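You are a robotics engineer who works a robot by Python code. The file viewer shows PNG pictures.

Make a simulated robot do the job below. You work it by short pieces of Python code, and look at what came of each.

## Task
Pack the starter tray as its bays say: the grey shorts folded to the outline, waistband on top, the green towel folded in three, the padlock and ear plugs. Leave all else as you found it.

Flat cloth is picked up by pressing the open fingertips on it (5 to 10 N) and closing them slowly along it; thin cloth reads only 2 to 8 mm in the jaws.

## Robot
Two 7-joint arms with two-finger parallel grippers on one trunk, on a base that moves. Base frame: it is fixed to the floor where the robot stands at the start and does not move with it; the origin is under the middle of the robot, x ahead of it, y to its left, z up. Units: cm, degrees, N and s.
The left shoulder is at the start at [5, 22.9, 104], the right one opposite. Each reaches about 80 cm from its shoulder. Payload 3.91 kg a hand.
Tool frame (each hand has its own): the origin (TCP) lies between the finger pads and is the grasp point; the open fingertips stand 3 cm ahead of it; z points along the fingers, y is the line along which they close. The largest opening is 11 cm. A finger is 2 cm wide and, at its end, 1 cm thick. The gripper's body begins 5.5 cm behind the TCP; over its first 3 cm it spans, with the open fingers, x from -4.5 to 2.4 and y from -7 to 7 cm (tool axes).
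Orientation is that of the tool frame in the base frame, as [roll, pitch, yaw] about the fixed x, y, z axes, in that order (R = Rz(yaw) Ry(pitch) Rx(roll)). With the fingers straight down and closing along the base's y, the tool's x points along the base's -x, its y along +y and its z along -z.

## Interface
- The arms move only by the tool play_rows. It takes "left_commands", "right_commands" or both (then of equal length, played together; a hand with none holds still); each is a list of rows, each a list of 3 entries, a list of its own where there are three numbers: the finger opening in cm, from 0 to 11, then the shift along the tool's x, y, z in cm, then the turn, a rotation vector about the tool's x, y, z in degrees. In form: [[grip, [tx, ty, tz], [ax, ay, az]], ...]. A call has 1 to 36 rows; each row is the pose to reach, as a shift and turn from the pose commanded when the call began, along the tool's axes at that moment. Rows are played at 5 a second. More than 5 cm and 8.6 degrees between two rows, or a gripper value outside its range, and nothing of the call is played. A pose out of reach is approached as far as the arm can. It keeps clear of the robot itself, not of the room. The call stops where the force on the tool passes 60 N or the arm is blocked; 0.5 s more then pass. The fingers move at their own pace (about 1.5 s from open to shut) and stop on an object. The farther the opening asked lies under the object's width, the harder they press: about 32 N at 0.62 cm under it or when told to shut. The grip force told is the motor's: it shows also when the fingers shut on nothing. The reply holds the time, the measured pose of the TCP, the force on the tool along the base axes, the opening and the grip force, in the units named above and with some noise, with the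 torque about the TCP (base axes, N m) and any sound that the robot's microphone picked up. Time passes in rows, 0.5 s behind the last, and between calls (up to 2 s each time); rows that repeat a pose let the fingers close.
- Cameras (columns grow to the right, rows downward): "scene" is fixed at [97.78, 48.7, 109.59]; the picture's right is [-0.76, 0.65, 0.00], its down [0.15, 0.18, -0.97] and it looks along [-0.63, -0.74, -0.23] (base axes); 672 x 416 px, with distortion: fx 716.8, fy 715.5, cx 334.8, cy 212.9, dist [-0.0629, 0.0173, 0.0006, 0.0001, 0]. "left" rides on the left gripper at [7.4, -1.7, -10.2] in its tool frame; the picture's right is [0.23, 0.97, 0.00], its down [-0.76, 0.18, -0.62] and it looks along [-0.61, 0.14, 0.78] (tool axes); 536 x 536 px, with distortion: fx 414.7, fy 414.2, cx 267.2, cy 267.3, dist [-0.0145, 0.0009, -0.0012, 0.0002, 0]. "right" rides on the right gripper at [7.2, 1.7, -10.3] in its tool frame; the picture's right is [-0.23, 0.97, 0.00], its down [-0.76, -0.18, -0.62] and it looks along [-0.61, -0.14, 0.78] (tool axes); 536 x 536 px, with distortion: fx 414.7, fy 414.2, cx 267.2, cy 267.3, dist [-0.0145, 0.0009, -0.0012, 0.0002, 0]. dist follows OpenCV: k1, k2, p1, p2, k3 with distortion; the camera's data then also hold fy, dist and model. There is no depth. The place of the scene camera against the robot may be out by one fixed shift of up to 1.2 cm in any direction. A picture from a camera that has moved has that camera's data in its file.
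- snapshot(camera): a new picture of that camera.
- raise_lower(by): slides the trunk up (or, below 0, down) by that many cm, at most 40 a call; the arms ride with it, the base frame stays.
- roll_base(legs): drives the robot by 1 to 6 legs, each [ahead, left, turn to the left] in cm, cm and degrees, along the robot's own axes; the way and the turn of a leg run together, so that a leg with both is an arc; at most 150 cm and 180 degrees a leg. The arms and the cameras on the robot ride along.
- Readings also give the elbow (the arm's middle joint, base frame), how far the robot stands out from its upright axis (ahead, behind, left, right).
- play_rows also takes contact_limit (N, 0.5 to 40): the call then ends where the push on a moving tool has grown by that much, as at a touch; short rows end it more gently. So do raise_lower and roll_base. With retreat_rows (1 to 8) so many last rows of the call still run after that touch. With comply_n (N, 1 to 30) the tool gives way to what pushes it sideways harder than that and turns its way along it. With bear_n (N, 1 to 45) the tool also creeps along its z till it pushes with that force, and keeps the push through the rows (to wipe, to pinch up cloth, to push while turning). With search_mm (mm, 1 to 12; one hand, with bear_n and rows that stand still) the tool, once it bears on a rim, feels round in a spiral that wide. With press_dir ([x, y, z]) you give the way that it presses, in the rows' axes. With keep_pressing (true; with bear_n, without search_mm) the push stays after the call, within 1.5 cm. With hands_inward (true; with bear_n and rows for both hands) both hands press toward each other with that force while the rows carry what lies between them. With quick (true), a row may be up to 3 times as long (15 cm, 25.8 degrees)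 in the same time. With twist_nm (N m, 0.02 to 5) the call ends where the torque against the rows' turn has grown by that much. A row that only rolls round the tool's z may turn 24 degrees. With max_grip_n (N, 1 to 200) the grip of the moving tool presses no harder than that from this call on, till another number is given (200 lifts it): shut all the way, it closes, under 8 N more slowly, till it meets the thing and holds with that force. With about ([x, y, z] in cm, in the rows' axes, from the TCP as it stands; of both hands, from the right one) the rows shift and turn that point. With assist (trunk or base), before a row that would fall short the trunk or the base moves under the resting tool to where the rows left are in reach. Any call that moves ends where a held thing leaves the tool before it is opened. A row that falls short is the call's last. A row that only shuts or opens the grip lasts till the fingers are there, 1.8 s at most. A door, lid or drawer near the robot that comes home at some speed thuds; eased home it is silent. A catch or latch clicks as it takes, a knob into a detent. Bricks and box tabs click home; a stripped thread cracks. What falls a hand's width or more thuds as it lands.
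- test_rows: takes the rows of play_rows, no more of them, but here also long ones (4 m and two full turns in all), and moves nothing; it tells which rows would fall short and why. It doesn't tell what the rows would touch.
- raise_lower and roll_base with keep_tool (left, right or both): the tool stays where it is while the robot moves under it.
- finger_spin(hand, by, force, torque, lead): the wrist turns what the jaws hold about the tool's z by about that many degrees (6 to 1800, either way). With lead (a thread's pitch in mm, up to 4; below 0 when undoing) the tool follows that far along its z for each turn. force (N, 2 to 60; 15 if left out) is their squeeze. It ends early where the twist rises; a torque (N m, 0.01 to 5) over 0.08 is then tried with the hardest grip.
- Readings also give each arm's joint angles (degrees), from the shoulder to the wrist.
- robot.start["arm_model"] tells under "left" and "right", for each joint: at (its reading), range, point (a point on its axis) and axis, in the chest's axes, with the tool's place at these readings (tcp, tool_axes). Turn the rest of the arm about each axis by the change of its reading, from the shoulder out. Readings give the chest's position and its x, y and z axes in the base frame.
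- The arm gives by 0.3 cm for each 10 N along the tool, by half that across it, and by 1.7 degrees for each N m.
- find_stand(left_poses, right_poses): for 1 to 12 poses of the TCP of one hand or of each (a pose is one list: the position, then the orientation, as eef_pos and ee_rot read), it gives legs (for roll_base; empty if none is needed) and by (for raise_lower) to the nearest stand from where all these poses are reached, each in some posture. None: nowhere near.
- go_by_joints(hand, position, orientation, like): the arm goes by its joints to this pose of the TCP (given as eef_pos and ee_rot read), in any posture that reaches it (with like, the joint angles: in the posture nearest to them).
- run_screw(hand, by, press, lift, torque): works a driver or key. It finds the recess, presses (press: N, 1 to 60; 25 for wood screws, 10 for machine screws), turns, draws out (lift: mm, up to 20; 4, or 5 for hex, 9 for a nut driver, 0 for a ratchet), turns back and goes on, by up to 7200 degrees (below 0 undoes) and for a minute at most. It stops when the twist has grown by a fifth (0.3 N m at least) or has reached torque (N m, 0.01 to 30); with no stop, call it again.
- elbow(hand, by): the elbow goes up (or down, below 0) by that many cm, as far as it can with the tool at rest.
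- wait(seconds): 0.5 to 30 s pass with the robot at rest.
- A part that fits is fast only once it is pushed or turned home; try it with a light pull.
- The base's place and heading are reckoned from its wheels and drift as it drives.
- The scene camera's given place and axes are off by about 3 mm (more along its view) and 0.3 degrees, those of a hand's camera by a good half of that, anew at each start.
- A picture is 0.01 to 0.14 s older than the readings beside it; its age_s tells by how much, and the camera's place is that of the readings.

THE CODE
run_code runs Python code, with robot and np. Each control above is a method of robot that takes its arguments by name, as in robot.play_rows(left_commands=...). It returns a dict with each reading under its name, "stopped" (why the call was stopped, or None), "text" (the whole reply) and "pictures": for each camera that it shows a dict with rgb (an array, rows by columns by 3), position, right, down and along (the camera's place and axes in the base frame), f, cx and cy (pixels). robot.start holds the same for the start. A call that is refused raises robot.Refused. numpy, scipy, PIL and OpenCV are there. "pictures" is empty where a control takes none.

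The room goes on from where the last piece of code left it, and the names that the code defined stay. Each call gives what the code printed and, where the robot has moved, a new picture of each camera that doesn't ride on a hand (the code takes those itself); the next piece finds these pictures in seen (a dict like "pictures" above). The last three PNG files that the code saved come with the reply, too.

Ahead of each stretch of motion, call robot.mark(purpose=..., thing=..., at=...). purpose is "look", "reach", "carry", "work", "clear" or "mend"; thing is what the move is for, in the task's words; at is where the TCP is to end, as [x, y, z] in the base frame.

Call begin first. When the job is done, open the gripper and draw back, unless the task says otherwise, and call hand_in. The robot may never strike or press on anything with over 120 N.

Request:
begin()

```text
The code runs in /workdir/runs/start0.
time: 0.0
left_eef_pos: [44.41, 12.42, 98.6]
left_ee_rot: [-179.9, -0.5, -179.8]
left_wrist_force: [0.0, 0.0, 0.0]
left_wrist_torque: [0.0, 0.0, 0.0]
left_width: 11.0
left_gripper_force: 0.1
left_joint angles: [110.6, 33.9, -92.0, 97.8, 108.8, -97.1, 65.0]
left_elbow: [30.19, 38.51, 113.32]
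right_eef_pos: [32.92, -13.26, 102.83]
right_ee_rot: [-179.8, -0.1, 179.8]
right_wrist_force: [0.0, 0.0, 0.0]
right_wrist_torque: [0.0, 0.0, 0.0]
right_width: 11.0
right_gripper_force: 0.0
right_joint angles: [121.0, 41.5, -88.2, 118.7, -58.6, 98.1, -100.0]
right_elbow: [25.99, -42.0, 116.6]
trunk travel left (down, up): [-26.0, 24.3]
robot x, y, heading: [-0.1, 0.17, -0.3]
stands out: [49.0, 30.0, 44.0, 48.0]
chest position: [-0.01, 0.01, 103.98]
chest axes: [[1.0, 0.0, 0.0], [0.0, 1.0, 0.0], [0.0, 0.0, 1.0]]
at 0 s; pictures: scene
```

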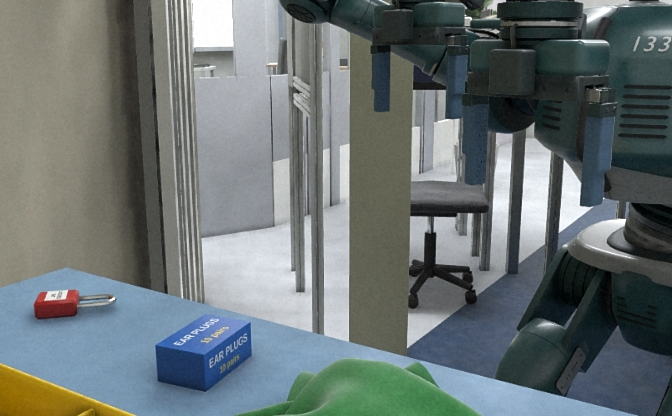

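```python
from PIL import Image
import cv2, json
print(robot.start.keys())
print(robot.start['arm_model'])
def save(p,name):
    Image.fromarray(p['rgb']).save(name)
P={}
for c in ['left','right','scene']:
    r=robot.snapshot(camera=c)
    p=r['pictures'][c]; P[c]=p
    print({k:v for k,v in p.items() if k!='rgb'})
    im=Image.fromarray(p['rgb']); im=im.resize((im.width*2,im.height*2),Image.LANCZOS); im.save(f's0_{c}.png')
```

```text
dict_keys(['stopped', 'text', 'time', 'left_eef_pos', 'left_ee_rot', 'left_wrist_force', 'left_wrist_torque', 'left_width', 'left_gripper_force', 'left_joint angles', 'left_elbow', 'right_eef_pos', 'right_ee_rot', 'right_wrist_force', 'right_wrist_torque', 'right_width', 'right_gripper_force', 'right_joint angles', 'right_elbow', 'trunk travel left (down, up)', 'robot x, y, heading', 'stands out', 'chest position', 'chest axes', 'pictures', 'arm_model'])
{'left': {'at': [110.56, 33.87, -92.01, 97.8, 108.75, -97.06, 64.98], 'range': [[-66.0, 170.0], [-23.0, 147.0], [-147.0, 147.0], [2.0, 144.0], [-164.0, 164.0], [-115.0, 115.0], [-172.0, 172.0]], 'point': [[5.0, 16.46, 0.0], [5.0, 22.9, 0.0], [12.23, 28.08, 2.71], [30.17, 38.52, 9.36], [35.92, 30.78, 11.15], [44.55, 12.47, 13.63], [44.51, 12.45, 8.13]], 'axis': [[0.0, -1.0, 0.0], [-0.3512, 0.0, 0.9363], [-0.7774, -0.5574, -0.2916], [0.3326, 0.0292, -0.9426], [-0.4234, 0.8978, -0.1216], [-0.9049, -0.4256, 0.0086], [0.0083, 0.0025, 1.0]], 'slides': [False, False, False, False, False, False, False], 'tcp': [44.4, 12.42, -5.37], 'tool_axes': [[-1.0, -0.003, 0.0083], [-0.003, 1.0, -0.0025], [-0.0083, -0.0025, -1.0]]}, 'right': {'at': [120.96, 41.55, -88.21, 118.69, -58.64, 98.14, -100.01], 'range': [[-66.0, 170.0], [-23.0, 147.0], [-147.0, 147.0], [2.0, 144.0], [-164.0, 164.0], [-115.0, 115.0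], [-172.0, 172.0]], 'point': [[5.0, -16.46, 0.0], [5.0, -22.9, 0.0], [10.97, -29.07, 3.58], [26.0, -41.96, 12.67], [29.35, -33.05, 15.02], [32.95, -13.17, 17.84], [32.94, -13.19, 12.34]], 'axis': [[0.0, -1.0, 0.0], [0.5144, 0.0, -0.8575], [0.6418, -0.6632, 0.385], [-0.532, -0.0234, 0.8464], [0.1765, 0.9746, 0.1379], [-0.984, 0.178, 0.0014], [-0.002, -0.0034, -1.0]], 'slides': [False, False, False, False, False, False, False], 'tcp': [32.91, -13.24, -1.16], 'tool_axes': [[-1.0, 0.0043, 0.002], [0.0043, 1.0, -0.0034], [-0.002, -0.0034, -1.0]]}}
{'position': array([ 37.19,  10.75, 108.95]), 'right': array([-2.292e-01,  9.734e-01, -6.000e-04]), 'down': array([0.7663, 0.1808, 0.6165]), 'along': array([ 0.6002,  0.1408, -0.7874]), 'f': 414.7, 'cx': 267.2, 'cy': 267.3, 'fy': 414.2, 'dist': array([-0.0145,  0.0009, -0.0012,  0.0002,  0.    ]), 'model': 'radial', 'age_s': 0.023}
{'position': array([ 25.61, -11.52, 113.12]), 'right': array([ 0.2324,  0.9727, -0.0039]), 'down': array([ 0.762 , -0.1796,  0.6222]), 'along': array([ 0.6044, -0.1476, -0.7829]), 'f': 414.7, 'cx': 267.2, 'cy': 267.3, 'fy': 414.2, 'dist': array([-0.0145,  0.0009, -0.0012,  0.0002,  0.    ]), 'model': 'radial', 'age_s': 0.027}
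{'position': array([ 97.78,  48.7 , 109.59]), 'right': array([-0.7641,  0.6451,  0.    ]), 'down': array([ 0.1488,  0.1762, -0.973 ]), 'along': array([-0.6277, -0.7435, -0.2306]), 'f': 716.8, 'cx': 334.8, 'cy': 212.9, 'fy': 715.5, 'dist': array([-0.0629,  0.0173,  0.0006,  0.0001,  0.    ]), 'model': 'radial', 'age_s': 0.08}
at 0 s; pictures: s0_left.png, s0_right.png, s0_scene.png
```

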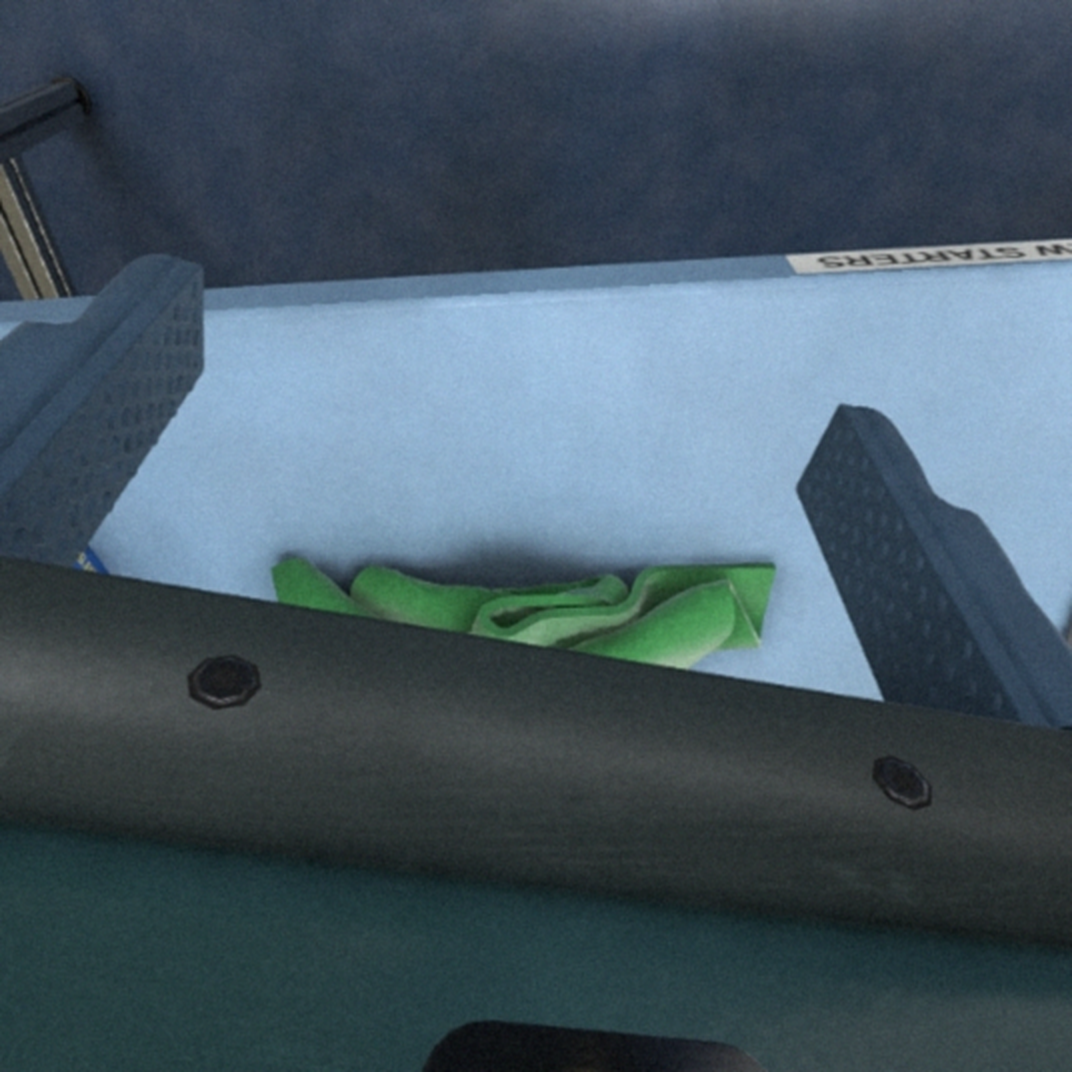

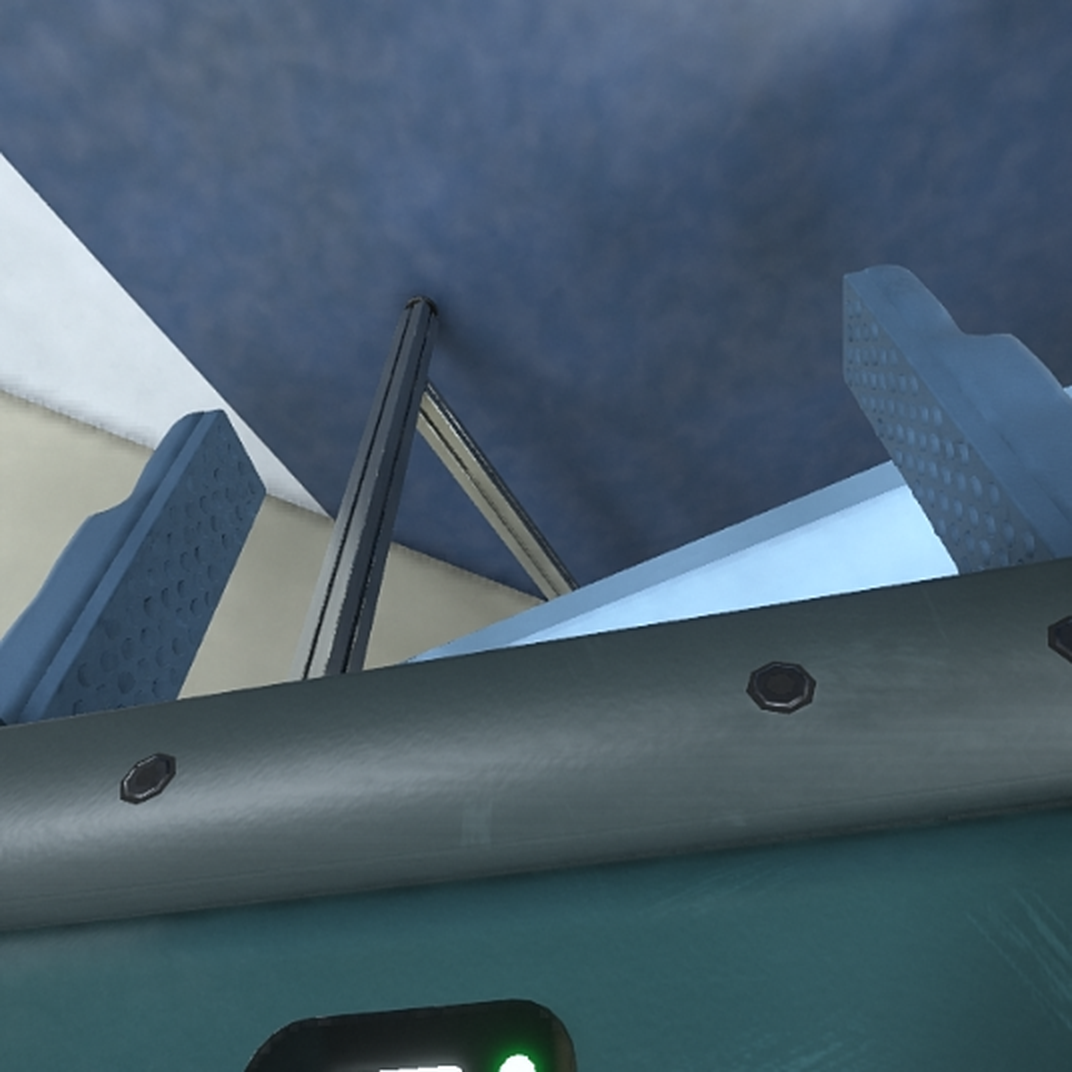

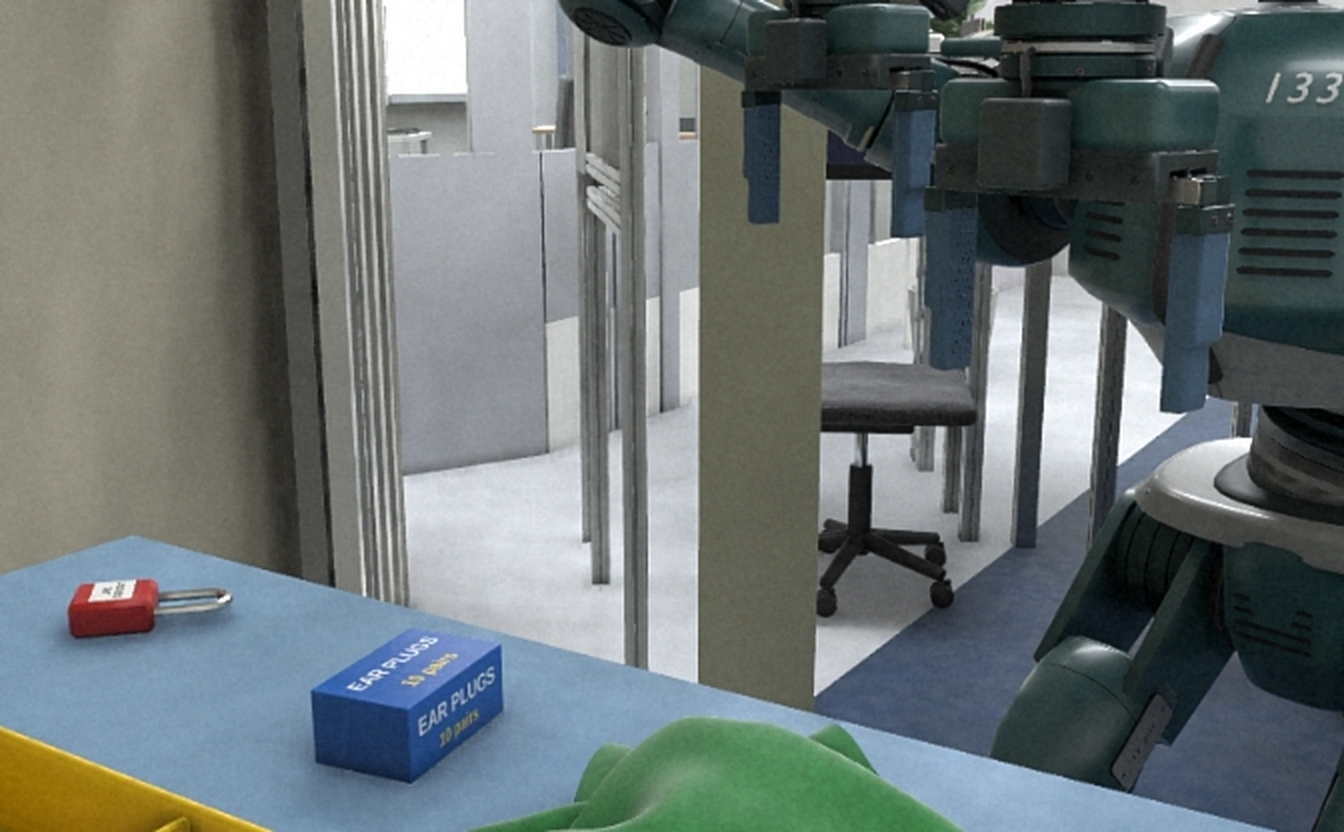

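```python
from scipy.spatial.transform import Rotation as Rot
def ray(p,u,v):
    K=np.array([[p['f'],0,p['cx']],[0,p['fy'],p['cy']],[0,0,1.]])
    x,y=cv2.undistortPoints(np.array([[[u,v]]],float),K,np.array(p['dist'],float))[0,0]
    d=x*np.array(p['right'])+y*np.array(p['down'])+np.array(p['along'])
    return np.array(p['position'],float),d/np.linalg.norm(d)
def onz(p,u,v,z):
    o,d=ray(p,u,v); return o+d*(z-o[2])/d[2]
def proj(p,X):
    X=np.atleast_2d(np.array(X,float))-np.array(p['position'])
    c=np.stack([X@p['right'],X@p['down'],X@p['along']],1)
    x=c[:,0]/c[:,2]; y=c[:,1]/c[:,2]; k1,k2,p1,p2,k3=p['dist']
    r2=x*x+y*y; f=1+k1*r2+k2*r2**2+k3*r2**3
    xd=x*f+2*p1*x*y+p2*(r2+2*x*x); yd=y*f+p1*(r2+2*y*y)+2*p2*x*y
    return np.stack([p['f']*xd+p['cx'],p['fy']*yd+p['cy']],1)
def tri(obs):
    A=np.zeros((3,3));b=np.zeros(3);rs=[]
    for p,u,v in obs:
        o,d=ray(p,u,v); M=np.eye(3)-np.outer(d,d); A+=M;b+=M@o; rs.append((o,M))
    X=np.linalg.solve(A,b)
    return X,[round(float(np.linalg.norm(M@(X-o))),2) for o,M in rs]
def plane(p,a,b):
    o,d1=ray(p,*a);_,d2=ray(p,*b); n=np.cross(d1,d2); n/=np.linalg.norm(n); return n,n@o
n1,c1=plane(P['left'],(105,155),(500,135))
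n2,c2=plane(P['scene'],(66,267),(640,416))
for y in (-20,0,20,40):
    xz=np.linalg.solve([[n1[0],n1[2]],[n2[0],n2[2]]],[c1-n1[1]*y,c2-n2[1]*y]); print(y,xz)
for z in (72,75,78,80):
    print(z,[onz(P['scene'],u/2,v/2,z).round(1) for u,v in [(133,535),(1280,832),(110,635),(410,780),(0,727),(270,832)]])
```

```text
-20 [58.22183485 79.99853958]
0 [52.34896737 80.06729198]
20 [46.47609989 80.13604437]
40 [40.60323241 80.20479677]
72 [array([ 57.5, -71.1,  72. ]), array([30.4, 18.3, 72. ]), array([ 67.2, -48.9,  72. ]), array([ 61.9, -16.3,  72. ]), array([ 77.8, -38.1,  72. ]), array([ 70.5, -15.8,  72. ])]
75 [array([ 60.7, -61.6,  75. ]), array([35.8, 20.7, 75. ]), array([ 69.7, -41.1,  75. ]), array([ 64.7, -11.1,  75. ]), array([ 79.4, -31.1,  75. ]), array([ 72.6, -10.7,  75. ])]
78 [array([ 63.9, -52. ,  78. ]), array([41.2, 23.1, 78. ]), array([ 72.1, -33.3,  78. ]), array([67.6, -5.9, 78. ]), array([ 81. , -24.2,  78. ]), array([74.8, -5.5, 78. ])]
80 [array([ 66. , -45.6,  80. ]), array([44.8, 24.7, 80. ]), array([ 73.7, -28.1,  80. ]), array([69.5, -2.4, 80. ]), array([ 82. , -19.6,  80. ]), array([76.3, -2.1, 80. ])]
at 0 s; pictures: none, as the robot has not moved
```

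```python
from scipy.spatial.transform import Slerp
from scipy.interpolate import CubicSpline, PchipInterpolator
S={'last':robot.start}
R0=Rot.from_matrix(np.diag([-1.,1,-1]))
def Rz(a): return Rot.from_euler('z',a,degrees=True)
def Ry(a): return Rot.from_euler('y',a,degrees=True)
def Rx(a): return Rot.from_euler('x',a,degrees=True)
def down(yaw,fwd=0,side=0):
    # fwd>0: fingers lean away along heading; side>0: fingers lean to the left of heading
    return Rz(yaw)*Ry(-fwd)*Rx(side)*R0
def cur(h):
    r=S['last']; return np.array(r[h+'_eef_pos'],float),Rot.from_euler('xyz',r[h+'_ee_rot'],degrees=True)
G={'left':11.,'right':11.}
def upd(r,show=True):
    S['last']=r
    if show:
        print('t',r['time'],'stopped',r['stopped'])
        for h in ('left','right'):
            print(' ',h,r[h+'_eef_pos'],r[h+'_ee_rot'],'F',r[h+'_wrist_force'],'w',r[h+'_width'],r[h+'_gripper_force'],'J',r[h+'_joint angles'])
        keys=('time:','left_','right_','trunk travel','robot x','stands out','chest ')
        ex=[l for l in r['text'].split('\n') if l.strip() and not l.startswith(keys)]
        if ex: print('  >>',ex)
    return r
def dense(h,wps,smooth=True,start=None):
    # wps: list of (pos,R,grip); returns function s in[0,1] -> pose and the length in 'row units'
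    p0,r0=start if start is not None else cur(h)
    ps=[p0];rs=[r0];gs=[G[h]]
    for w in wps:
        ps.append(np.array(w[0],float) if w[0] is not None else ps[-1]); rs.append(w[1] if w[1] is not None else rs[-1]); gs.append(w[2] if len(w)>2 and w[2] is not None else gs[-1])
    d=[max(np.linalg.norm(ps[i+1]-ps[i])/4.5,np.degrees((rs[i].inv()*rs[i+1]).magnitude())/7.5,1e-3) for i in range(len(ps)-1)]
    t=np.concatenate([[0],np.cumsum(d)]);L=t[-1];t=t/L
    ps=np.array(ps)
    f=PchipInterpolator(t,ps) if smooth and len(ps)>2 else (lambda s:np.array([np.interp(s,t,ps[:,k]) for k in range(3)]))
    sl=Slerp(t,Rot.concatenate(rs))
    return (lambda s:(f(min(max(s,0),1)),sl(min(max(s,0),1)),float(np.interp(s,t,gs)))),L
def ease(x,a=0.2):
    v=1/(1-a)
    if x<a: return v*x*x/(2*a)
    if x>1-a: return 1-v*(1-x)**2/(2*a)
    return v*(x-a/2)
def torows(h,poses):
    p0,r0=cur(h); out=[]
    for p,r,g in poses:
        out.append([round(float(np.clip(g,0,11)),2),[round(float(v),3) for v in r0.inv().apply(np.array(p)-p0)],[round(float(v),3) for v in (r0.inv()*r).as_rotvec(degrees=True)]])
    return out
def okrows(rows):
    pp=np.zeros(3);rr=Rot.identity()
    for g,t,a in rows:
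        r=Rot.from_rotvec(a,degrees=True)
        if np.linalg.norm(np.array(t)-pp)>4.95 or np.degrees((rr.inv()*r).magnitude())>8.5: return False
        pp=np.array(t);rr=r
    return True
def plan(left=None,right=None,speed=1.0,smooth=True,n=None,hold=0):
    W={h:w for h,w in (('left',left),('right',right)) if w}
    D={h:dense(h,w,smooth) for h,w in W.items()}
    N=n or max(2,int(np.ceil(max(d[1] for d in D.values())*1.25/speed)))
    while True:
        rows={h:torows(h,[D[h][0](ease((i+1)/N)) for i in range(N)]) for h in D}
        if all(okrows(r) for r in rows.values()): break
        N+=1
    return {h+'_commands':r+[r[-1]]*hold for h,r in rows.items()}
def play(c,show=True,**kw):
    r=robot.play_rows(**c,**kw)
    for k,v in c.items(): G[k.split('_')[0]]=v[-1][0]
    return upd(r,show)
def go(left=None,right=None,speed=1.0,smooth=True,n=None,hold=0,show=True,**kw):
    return play(plan(left,right,speed,smooth,n,hold),show,**kw)
def test(left=None,right=None,**kw):
    c=plan(left,right,**kw); r=robot.test_rows(**c); print(len(list(c.values())[0]),'rows:',r['text'][:900]); return r
SN=[]
def snap(c,name=None,sc=2,rot=True):
    p=robot.snapshot(camera=c)['pictures'][c]; SN.append((c,p))
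    if name:
        im=Image.fromarray(p['rgb']); im=im.resize((im.width*sc,im.height*sc),Image.LANCZOS); im.save(name)
    print('snap',len(SN)-1,c,p['position'])
    return p
Lw=[([46,34,121],down(20,5),11)]
Rw=[([46,-8,121],down(24,5),11)]
test(Lw,Rw)
```

```text
9 rows: every row is in reach
at 0 s; pictures: scene
```

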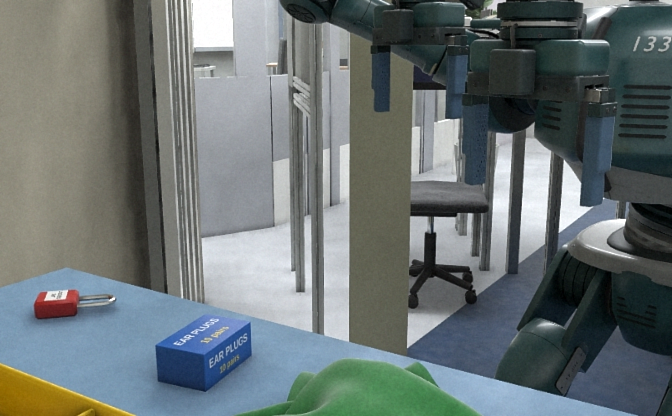

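```python
Lw=[([46,34,121],down(20,10),11)]
Rw=[([48,-8,121],down(24,12),11)]
robot.mark(purpose='look',thing='starter tray, shorts and towel',at=[46,34,121])
go(Lw,Rw,speed=0.9)
def snapr(c,name,sc=2):
    p=snap(c)
    im=Image.fromarray(p['rgb']); im=im.resize((im.width*sc,im.height*sc),Image.LANCZOS); im.save(name); return p
pl=snap('left','a_l.png'); pr=snap('right','a_r.png')
```

```text
t 2.6 stopped None
  left [45.9, 33.99, 120.99] [-179.8, 10.3, -160.0] F [0.0, -0.3, -0.1] w 11.0 0.0 J [146.8, 42.1, -114.4, 67.8, 114.9, -112.3, 42.0]
  right [47.96, -8.03, 120.97] [-179.9, 12.0, -156.0] F [-0.3, 0.2, -0.4] w 11.0 0.1 J [131.8, 15.7, -89.5, 60.7, -64.0, 108.0, -152.9]
  >> ["left joints allow a turn about the tool's z of: [210.0, -140.0]", "right joints allow a turn about the tool's z of: [340.0, -20.0]"]
snap 0 left [ 38.03  29.37 129.8 ]
snap 1 right [ 38.75 -10.25 129.53]
at 3 s; pictures: scene, a_l.png, a_r.png
```

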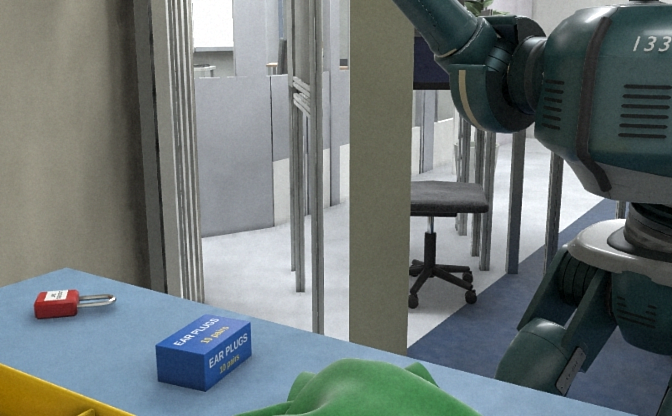

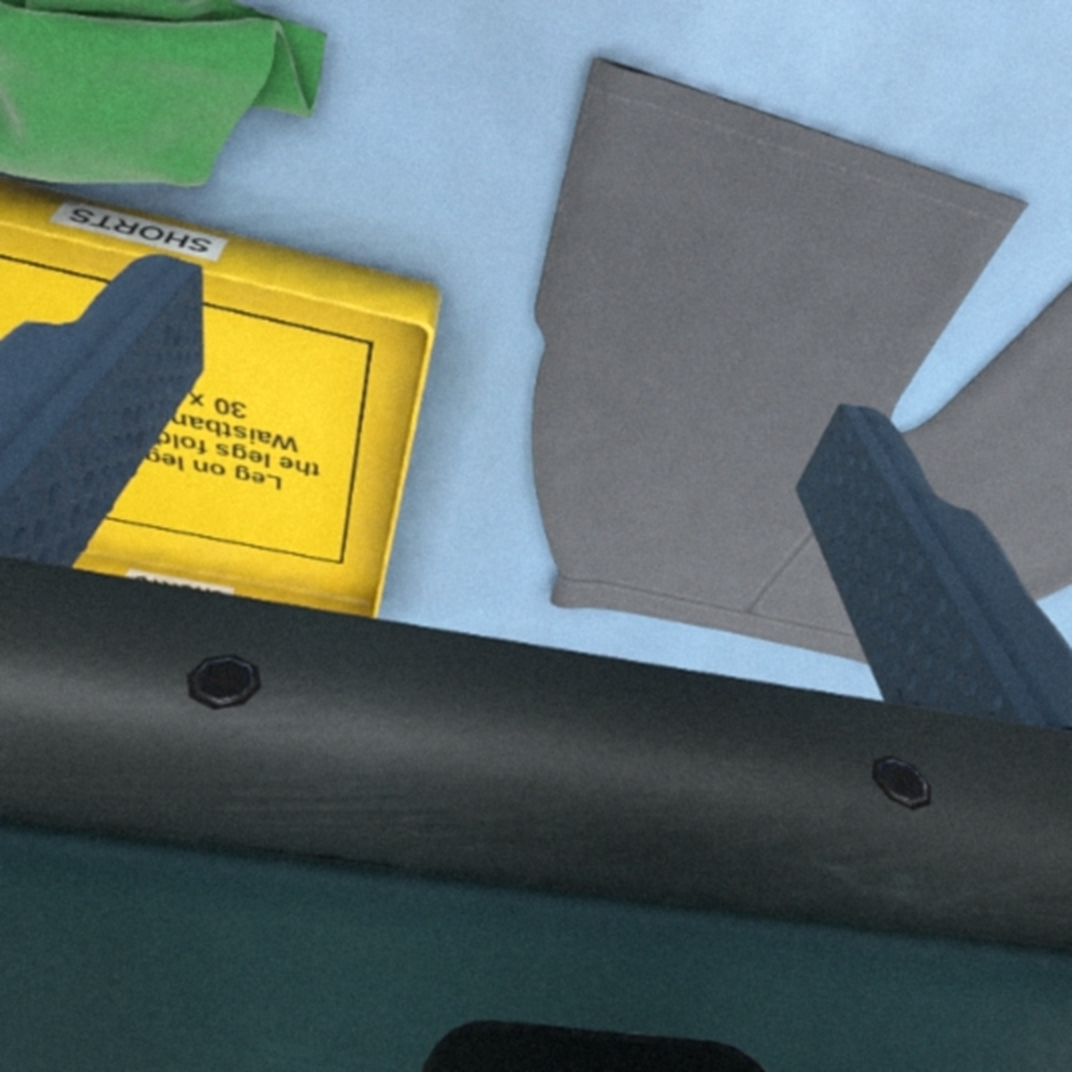

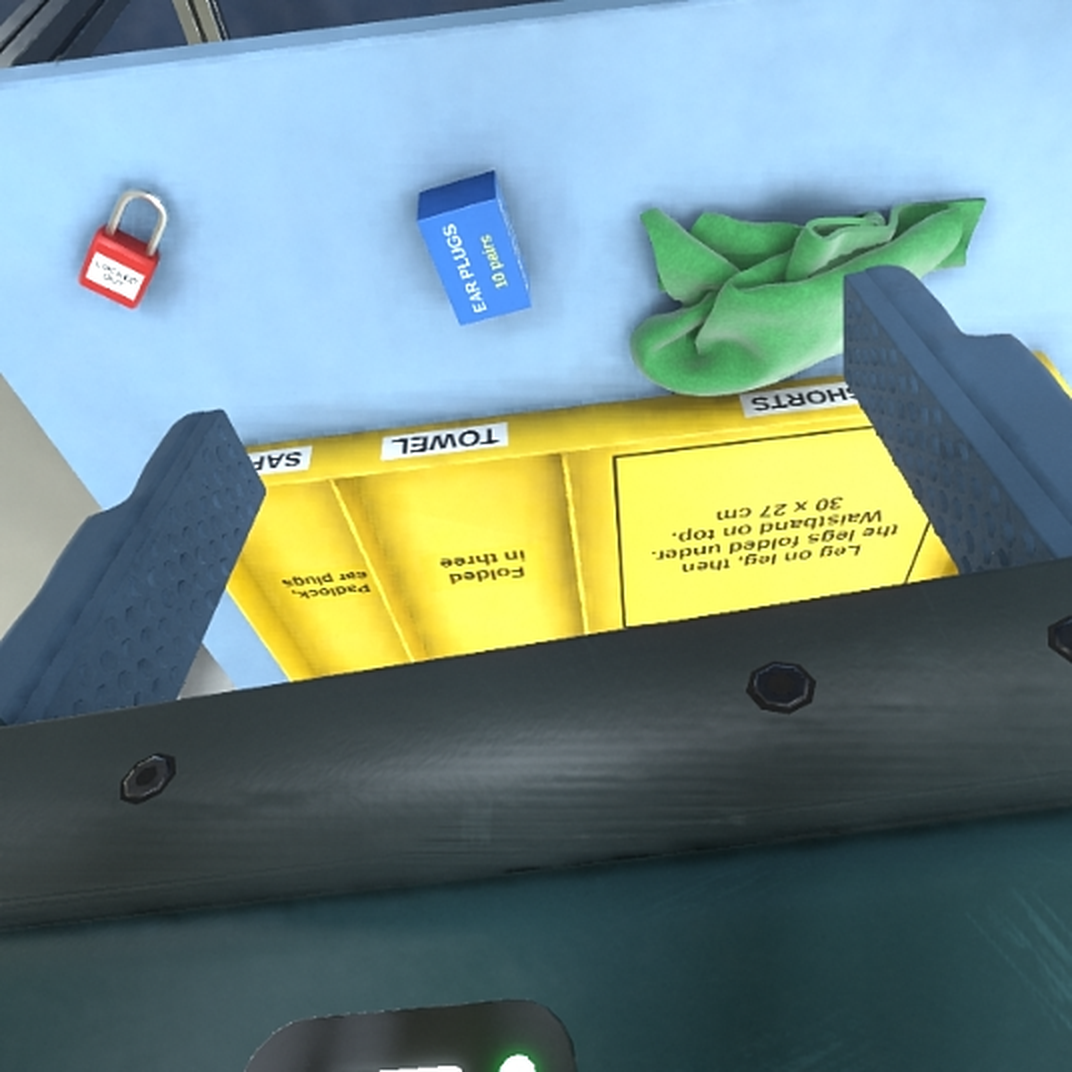

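```python
ZT=80.0
TH=16.4
O=np.array([52.35,0.0])
def T2B(u,v,z=None):
    a=np.radians(TH); x=O[0]+u*np.cos(a)-v*np.sin(a); y=O[1]+u*np.sin(a)+v*np.cos(a)
    return np.array([x,y]) if z is None else np.array([x,y,z])
def B2T(p):
    a=np.radians(TH); d=np.array(p[:2])-O
    q=[d[0]*np.cos(a)+d[1]*np.sin(a),-d[0]*np.sin(a)+d[1]*np.cos(a)]
    return np.array(q+list(p[2:3]))
def ortho(p,ur=(-10,75),vr=(-55,125),s=8,z=None,grid=True,step=10):
    z=ZT if z is None else z
    W=int((vr[1]-vr[0])*s);H=int((ur[1]-ur[0])*s)
    vv,uu=np.meshgrid(vr[1]-(np.arange(W)+.5)/s,ur[1]-(np.arange(H)+.5)/s)
    xy=T2B(uu.ravel(),vv.ravel()); X=np.stack([xy[0],xy[1],np.full(W*H,z)],1)
    q=proj(p,X); Xc=X-p['position']; dep=Xc@p['along']; bad=(dep<1)|(np.hypot(Xc@p['right'],Xc@p['down'])>1.2*dep); q[bad]=-10
    im=cv2.remap(p['rgb'],q[:,0].reshape(H,W).astype(np.float32),q[:,1].reshape(H,W).astype(np.float32),cv2.INTER_CUBIC)
    if grid: im=gridon(im,ur,vr,s,step)
    return im
def gridon(im,ur,vr,s,step=10):
    im=im.copy();ov=im.copy();H,W=im.shape[:2]
    for u in np.arange(np.ceil(ur[0]/step)*step,ur[1],step):
        y=int((ur[1]-u)*s); cv2.line(ov,(0,y),(W,y),(255,0,0),1)
    for v in np.arange(np.ceil(vr[0]/step)*step,vr[1],step):
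        x=int((vr[1]-v)*s); cv2.line(ov,(x,0),(x,H),(255,0,0),1)
    im=cv2.addWeighted(im,.65,ov,.35,0)
    for u in np.arange(np.ceil(ur[0]/step)*step,ur[1],step):
        y=int((ur[1]-u)*s); cv2.putText(im,'%g'%u,(2,y-2),0,.45,(255,255,255),1,cv2.LINE_AA)
    for v in np.arange(np.ceil(vr[0]/step)*step,vr[1],step):
        x=int((vr[1]-v)*s); cv2.putText(im,'%g'%v,(x+2,12),0,.45,(255,255,255),1,cv2.LINE_AA)
    return im
def sv(im,n): Image.fromarray(im).save(n)
sv(ortho(pl,ur=(-10,75),vr=(-10,120),s=10),'o_l.png'); sv(ortho(pr,ur=(-10,75),vr=(-55,55),s=10),'o_r.png')
# stereo checks
for nm,a,b in [('outline near-left? towel tip',(326/2,33/2),(985/2,199/2)),('towel tip2',(311/2,115/2),(965/2,265/2))]:
    X,e=tri([(pl,*a),(pr,*b)]); print(nm,B2T(X),e)
X,e=tri([(P['scene'],312/2,691/2),(pr,462/2,324/2)]); print('box',B2T(X),e)
X,e=tri([(P['scene'],410/2,710/2),(pr,530/2,306/2)]); print('box',B2T(X),e)
X,e=tri([(P['scene'],502/2,643/2),(pr,497/2,197/2)]); print('box',B2T(X),e)
X,e=tri([(P['scene'],412/2,628/2),(pr,419/2,219/2)]); print('box',B2T(X),e)
X,e=tri([(P['scene'],503/2,706/2),(pr,494/2,172/2)]); print('box bottom',B2T(X),e)
```

```text
outline near-left? towel tip [14.05713764 23.32641121 79.24743371] [0.42, 0.42]
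towel tip2 [18.45059225 23.04814134 79.9919312 ] [0.43, 0.43]
box [ 16.9569097  -11.76100966  83.52000947] [0.02, 0.02]
box [15.97405751 -7.0059942  83.52421748] [0.17, 0.17]
box [ 8.25429141 -8.22736793 83.72710389] [0.11, 0.11]
box [  9.16394715 -13.06423866  83.6966709 ] [0.01, 0.01]
box bottom [ 8.32511309 -8.31347904 80.48630909] [0.17, 0.17]
at 3 s; pictures: o_l.png, o_r.png
```

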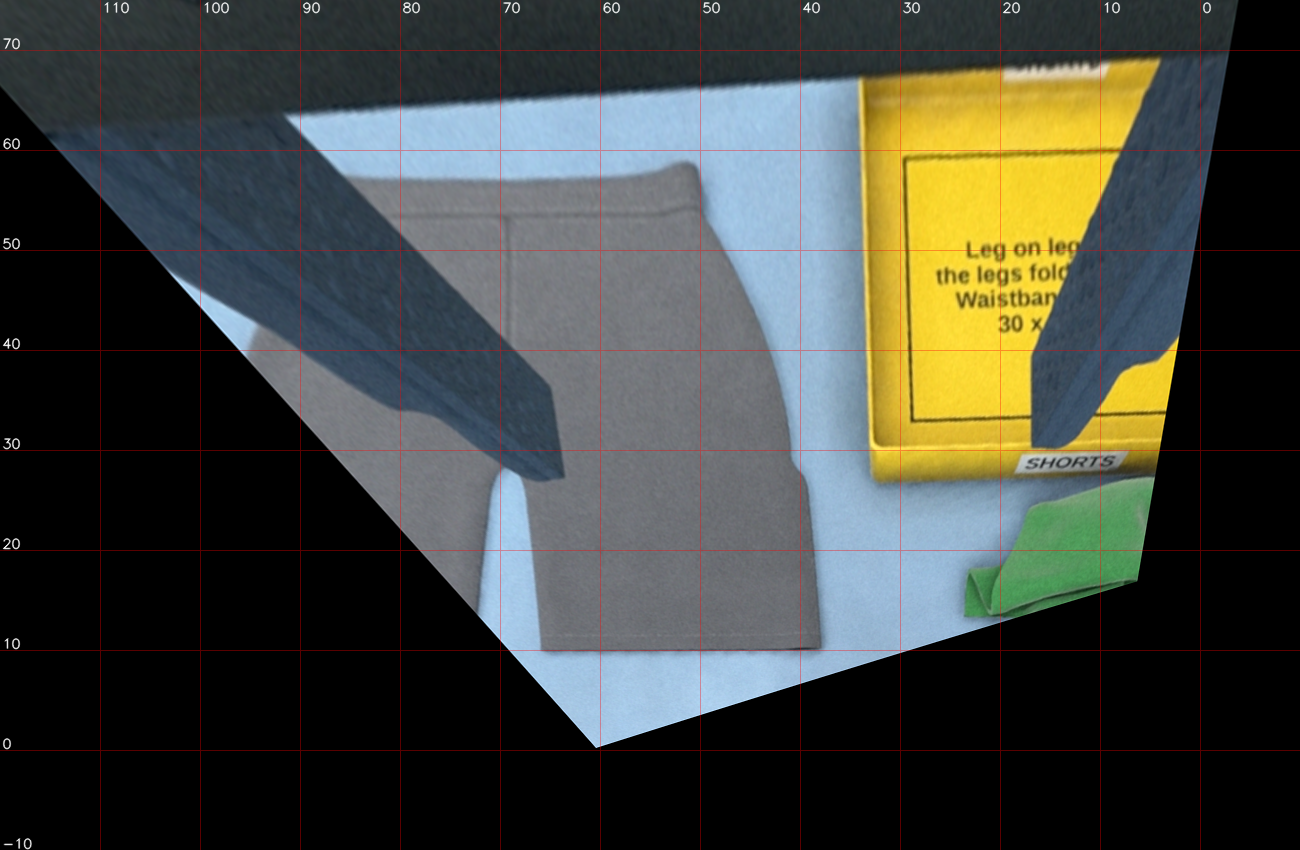

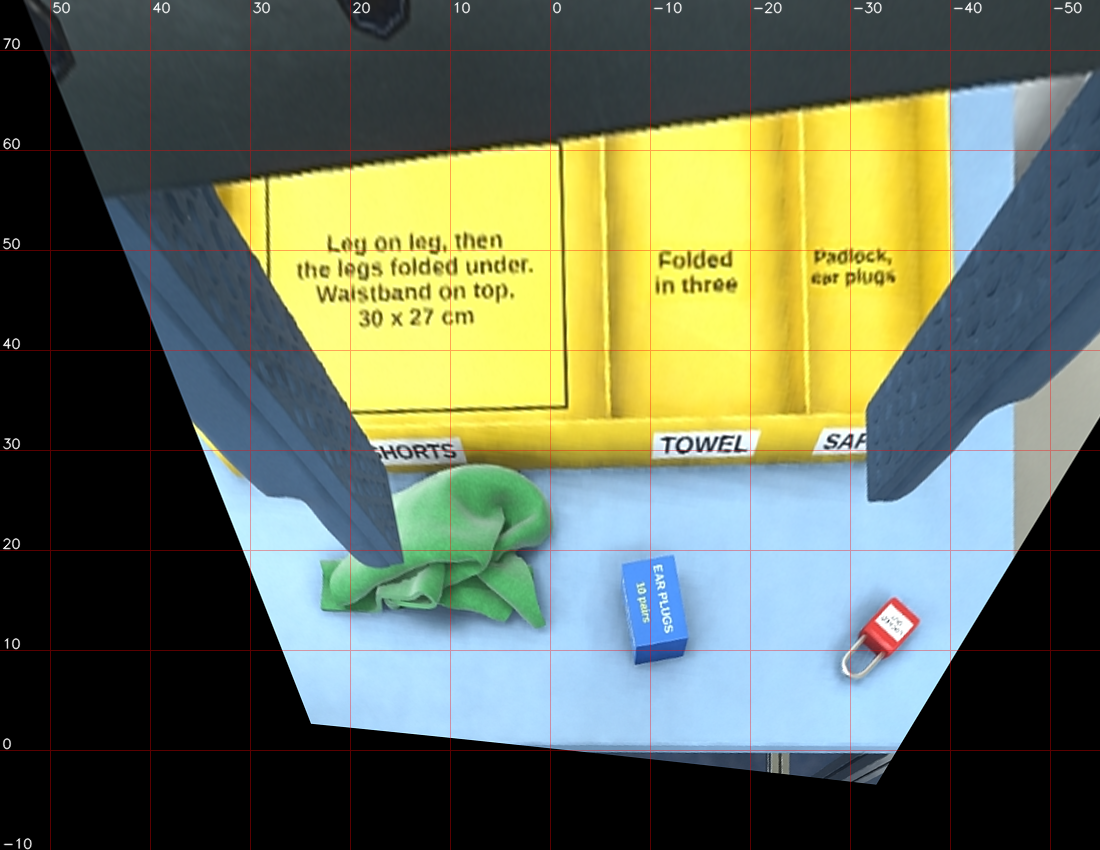

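```python
ps=seen['scene']
def tang(p,u,v):
    o,d=ray(p,u,v); t=-(o[:2]@d[:2])/(d[:2]@d[:2]); X=o+t*d; return X.round(1),round(float(np.hypot(*X[:2])),1)
def ony(p,u,v,y):
    o,d=ray(p,u,v); return (o+d*(y-o[1])/d[1]).round(1)
for nm,u,v in [('chest',535,125),('chest low',580,190),('plate',568,245),('plate low',575,262),('link top',560,255),('link',520,325),('knee',497,370)]:
    print(nm,tang(ps,u,v),ony(ps,u,v,-6),ony(ps,u,v,0))
print(S['last']['text'])
im=Image.fromarray(ps['rgb'][:, 400:]).resize((272*3,416*3),Image.LANCZOS); im.save('z.png')
im=Image.fromarray(pl['rgb'][0:340,240:536]).resize((296*4,340*4),Image.LANCZOS); im.save('z2.png')
```

```text
chest (array([  8.2, -12.1,  98.1]), 14.6) [17.2 -6.  99.3] [ 26.    0.  100.4]
chest low (array([ 3.9, -6.5, 88.7]), 7.6) [ 4.8 -6.  88.9] [15.   0.  91.2]
plate (array([ 4.5, -7.4, 80.2]), 8.7) [ 6.9 -6.  81. ] [16.9  0.  84.1]
plate low (array([ 3.8, -6.5, 77.6]), 7.5) [ 4.6 -6.  77.9] [14.8  0.  81.4]
link top (array([ 5.1, -8.3, 78.6]), 9.7) [ 8.8 -6.  79.8] [18.6  0.  83.1]
link (array([  8.4, -12.3,  66.9]), 14.9) [17.7 -6.  71.3] [26.5  0.  75.5]
knee (array([ 10.6, -14.6,  59.1]), 18.0) [22.4 -6.  65.9] [30.7  0.  70.7]
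time: 2.6
left_eef_pos: [45.9, 33.99, 120.99]
left_ee_rot: [-179.8, 10.3, -160.0]
left_wrist_force: [0.0, -0.3, -0.1]
left_wrist_torque: [0.04, 0.0, 0.0]
left_width: 11.0
left_gripper_force: 0.0
left_joint angles: [146.8, 42.1, -114.4, 67.8, 114.9, -112.3, 42.0]
left_elbow: [18.99, 42.3, 123.81]
right_eef_pos: [47.96, -8.03, 120.97]
right_ee_rot: [-179.9, 12.0, -156.0]
right_wrist_force: [-0.3, 0.2, -0.4]
right_wrist_torque: [-0.04, -0.05, -0.02]
right_width: 11.0
right_gripper_force: 0.1
right_joint angles: [131.8, 15.7, -89.5, 60.7, -64.0, 108.0, -152.9]
right_elbow: [27.59, -29.4, 124.29]
left joints allow a turn about the tool's z of: [210.0, -140.0]
right joints allow a turn about the tool's z of: [340.0, -20.0]
trunk travel left (down, up): [-26.0, 24.3]
robot x, y, heading: [-0.1, 0.17, -0.3]
stands out: [52.0, 30.0, 49.0, 36.0]
chest position: [-0.0, -0.0, 104.0]
chest axes: [[1.0, 0.0, -0.0001], [0.0, 1.0, 0.0002], [0.0001, -0.0002, 1.0]]
at 3 s; pictures: z.png, z2.png
```

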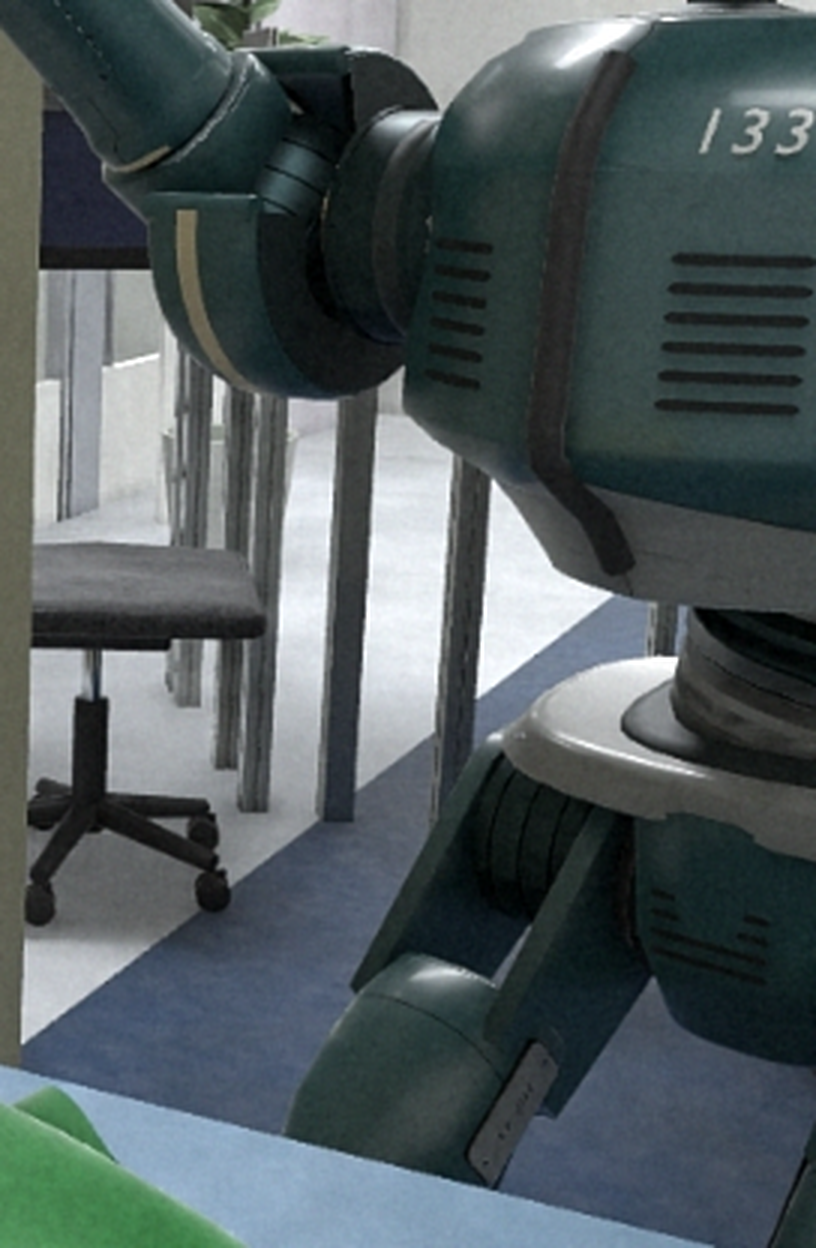

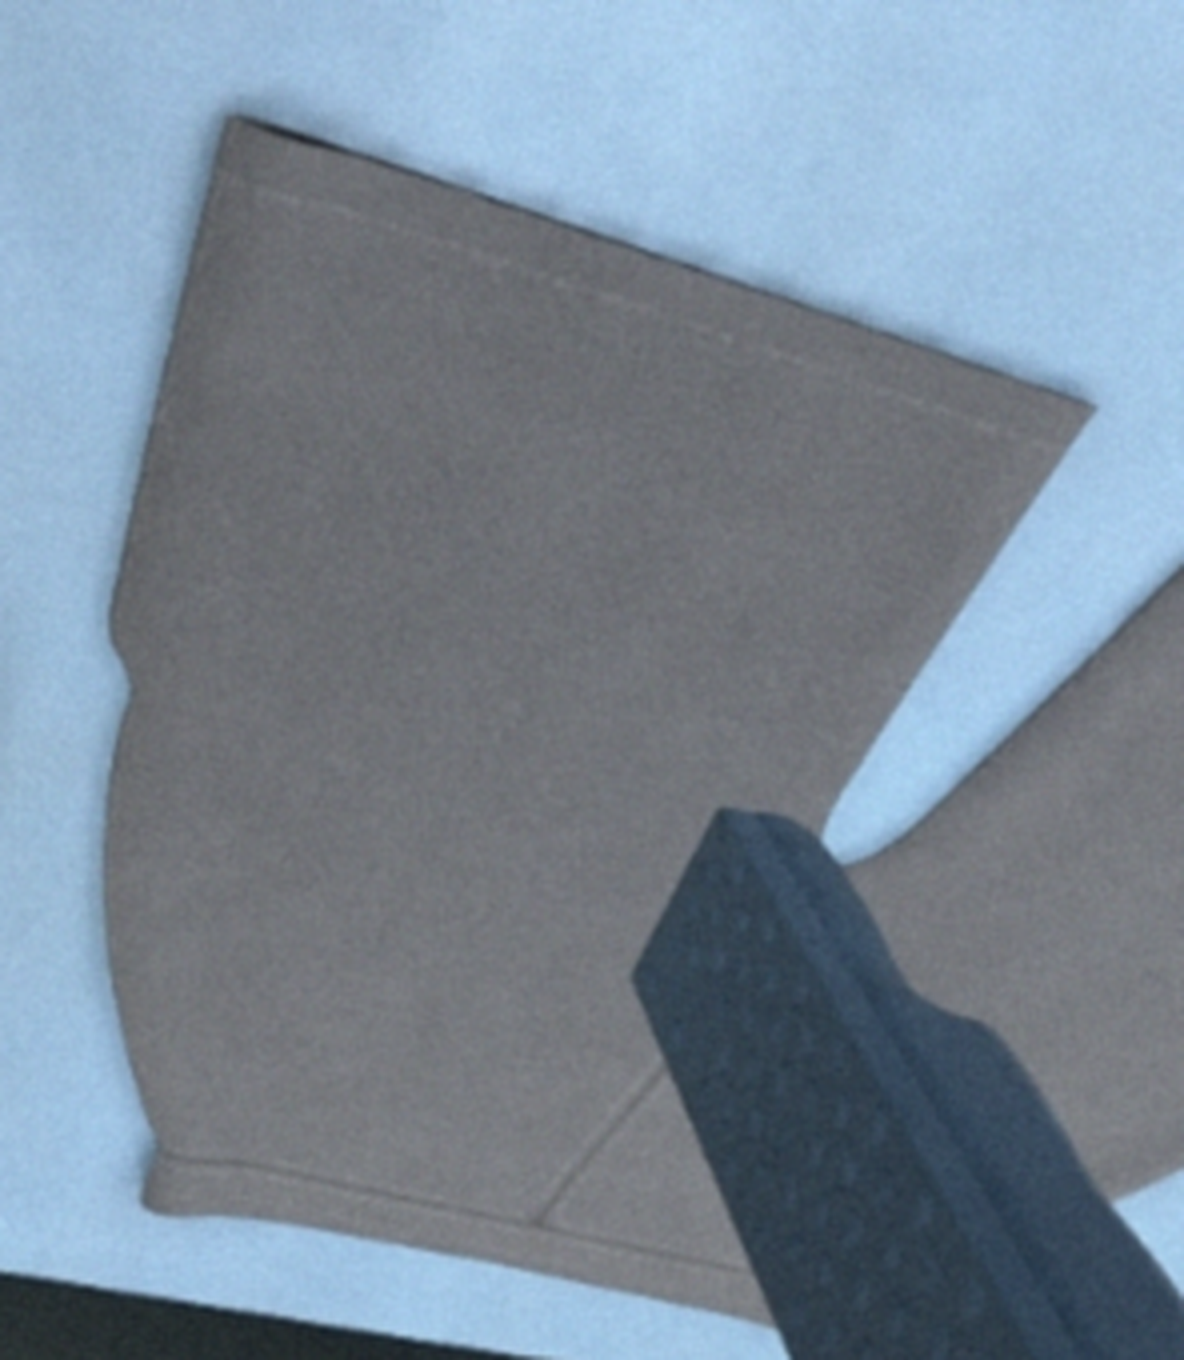

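```python
print('leg foot',B2T(onz(P['right'],210,151,0)),B2T(onz(P['left'],37,47,0)))
def basepose():
    r=S['last']; ax=np.array(r['chest axes']); c=np.array(r['chest position']); 
    return np.array(r['robot x, y, heading'],float)
def TP(u,v,h): return T2B(u,v,ZT+h)
def TR(yaw=0,fwd=0,side=0): return down(TH+yaw,fwd,side)
def tip2tcp(p,R,corner=True):
    # TCP such that the lowest point of the fingertips is at p
    z=R.apply([0,0,1]); x=R.apply([1,0,0])
    return np.array(p)-3*z+np.array([0,0,abs(x[2])*0.8])
def asif(stand,p,R,dz=0):
    # pose in world -> pose that has the same place relative to the robot as it stands now
    b=basepose(); xy=T2B(stand[0],stand[1]); th=TH+stand[2]
    Q=Rz(b[2]-th)
    return Q.apply(np.array(p)-np.array([*xy,0]))+np.array([b[0],b[1],-dz]),Q*R
def testseq(seq,dz=0,verbose=True):
    # seq: list of (stand,{hand:(p,R,g)})
    last={h:(*cur(h),G[h]) for h in ('left','right')}; out={'left':[],'right':[]}
    for st,d in seq:
        for h in out:
            if h in d: last[h]=(*asif(st,d[h][0],d[h][1],dz),d[h][2])
            out[h].append(last[h])
    r=robot.test_rows(left_commands=torows('left',out['left']),right_commands=torows('right',out['right']))
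    return r['text']
def fold1(th,v1,dv,u0,tf,sideEnd=0):
    S1=(u0,v1,th);S2=(u0,v1-dv,th)
    Rn=TR(0,0);Rf=TR(0,tf)
    def d(n,f,Rn=Rn,Rf=Rf,g=0): return {'left':(tip2tcp(TP(*n),Rn),Rn,g),'right':(tip2tcp(TP(*f),Rf),Rf,g)}
    return [(S1,d((13,98,12),(53,87,12),g=4)),(S1,d((13,98,0),(53,87,0),g=4)),(S1,d((13,69+dv/2,24),(53,69+dv/2,11))),(S2,d((13,55,15),(53,54,6))),(S2,d((13,40,1),(53,51,1),Rn=TR(0,0,sideEnd),Rf=TR(0,tf,sideEnd)))]
for th,v1,dv,tf in [(45,58,24,30),(45,54,24,35),(38,56,24,35),(52,54,24,35),(45,62,24,25)]:
    print(th,v1,dv,tf,testseq(fold1(th,v1,dv,-21,tf))[:700],'\n')
```

```text
leg foot [  3.99329709 -41.69754459   0.        ] [  4.50393145 -40.99754348   0.        ]
45 58 24 30 every row is in reach 

45 54 24 35 right hand would fall short: row 1, 2 (row 1: the arm is stretched; short by 1.2 cm and 2.0 degrees; another posture of the arm reaches the last pose; with assist the robot looks for a place from which the rows are in reach) 

38 56 24 35 right hand would fall short: row 1, 2, 3 (row 1: the arm is stretched; short by 3.7 cm and 6.0 degrees; another posture of the arm reaches the last pose; with assist the robot looks for a place from which the rows are in reach) 

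52 54 24 35 every row is in reach 

45 62 24 25 left hand would fall short: row 5 (row 5: joint 2 at its end (1 is at the shoulder); short by 3.3 cm and 0.0 degrees; no clear posture reaches the last pose from here; it does with the base -7.1 cm ahead and -7.1 to the left; it does with the tool turned by [-11.0, 11.0, 0.0] degrees about the base axes; with assist the robot looks for a place from which the rows are in reach)
at 3 s; pictures: scene
```

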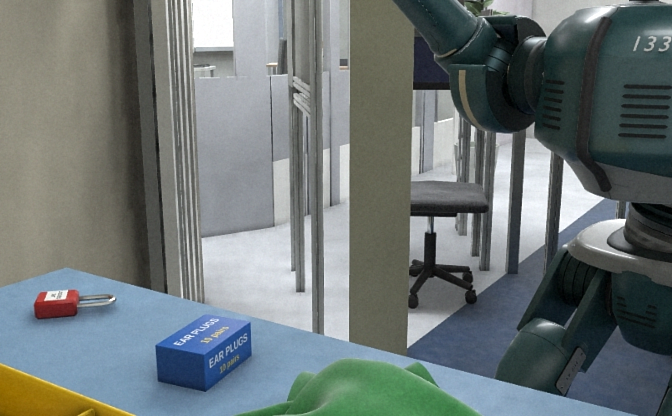

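```python
def leg_to(stand,frm=None):
    b=basepose() if frm is None else frm
    xy=T2B(stand[0],stand[1]); dth=TH+stand[2]-b[2]
    d=Rz(-b[2]).apply([*(xy-b[:2]),0])[:2]; a=np.radians(dth)
    if abs(a)>1e-4:
        V=np.array([[np.sin(a),-(1-np.cos(a))],[1-np.cos(a),np.sin(a)]])/a; d=np.linalg.solve(V,d)
    return [round(float(d[0]),2),round(float(d[1]),2),round(float(dth),2)]
def stand():
    b=basepose(); return np.array([*B2T(b[:2]),b[2]-TH]).round(2)
def after(h,st):
    b=basepose(); p,R=cur(h); xy=T2B(st[0],st[1]); Q=Rz(TH+st[2]-b[2])
    return [round(float(x),1) for x in Q.apply(p-np.array([b[0],b[1],0]))+np.array([*xy,0])]
print(stand())
st=(-40,52,8)
lg=leg_to(st); print(lg)
robot.mark(purpose='reach',thing='grey shorts',at=after('left',st))
r=upd(robot.roll_base(legs=[lg])); print(stand(), r['stands out'])
pl=snap('left','a_l.png'); pr=snap('right','a_r.png')
```

```text
[-50.27  14.97 -16.7 ]
[7.49, 37.99, 24.7]
t 6.7 stopped None
  left [27.4, 87.85, 120.97] [-179.8, 10.2, -135.7] F [0.1, -0.1, 0.0] w 11.0 0.1 J [146.7, 42.0, -114.4, 67.6, 114.9, -112.3, 41.9]
  right [46.51, 50.42, 120.97] [-179.9, 12.0, -131.7] F [0.1, -0.2, -0.1] w 11.0 0.1 J [131.8, 15.7, -89.5, 60.6, -64.1, 108.0, -152.9]
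[-40.44  51.31   8.  ] [52.0, 30.0, 49.0, 36.0]
snap 2 left [ 22.13  80.37 129.78]
snap 3 right [ 39.01  44.63 129.52]
at 7 s; pictures: scene, a_l.png, a_r.png
```

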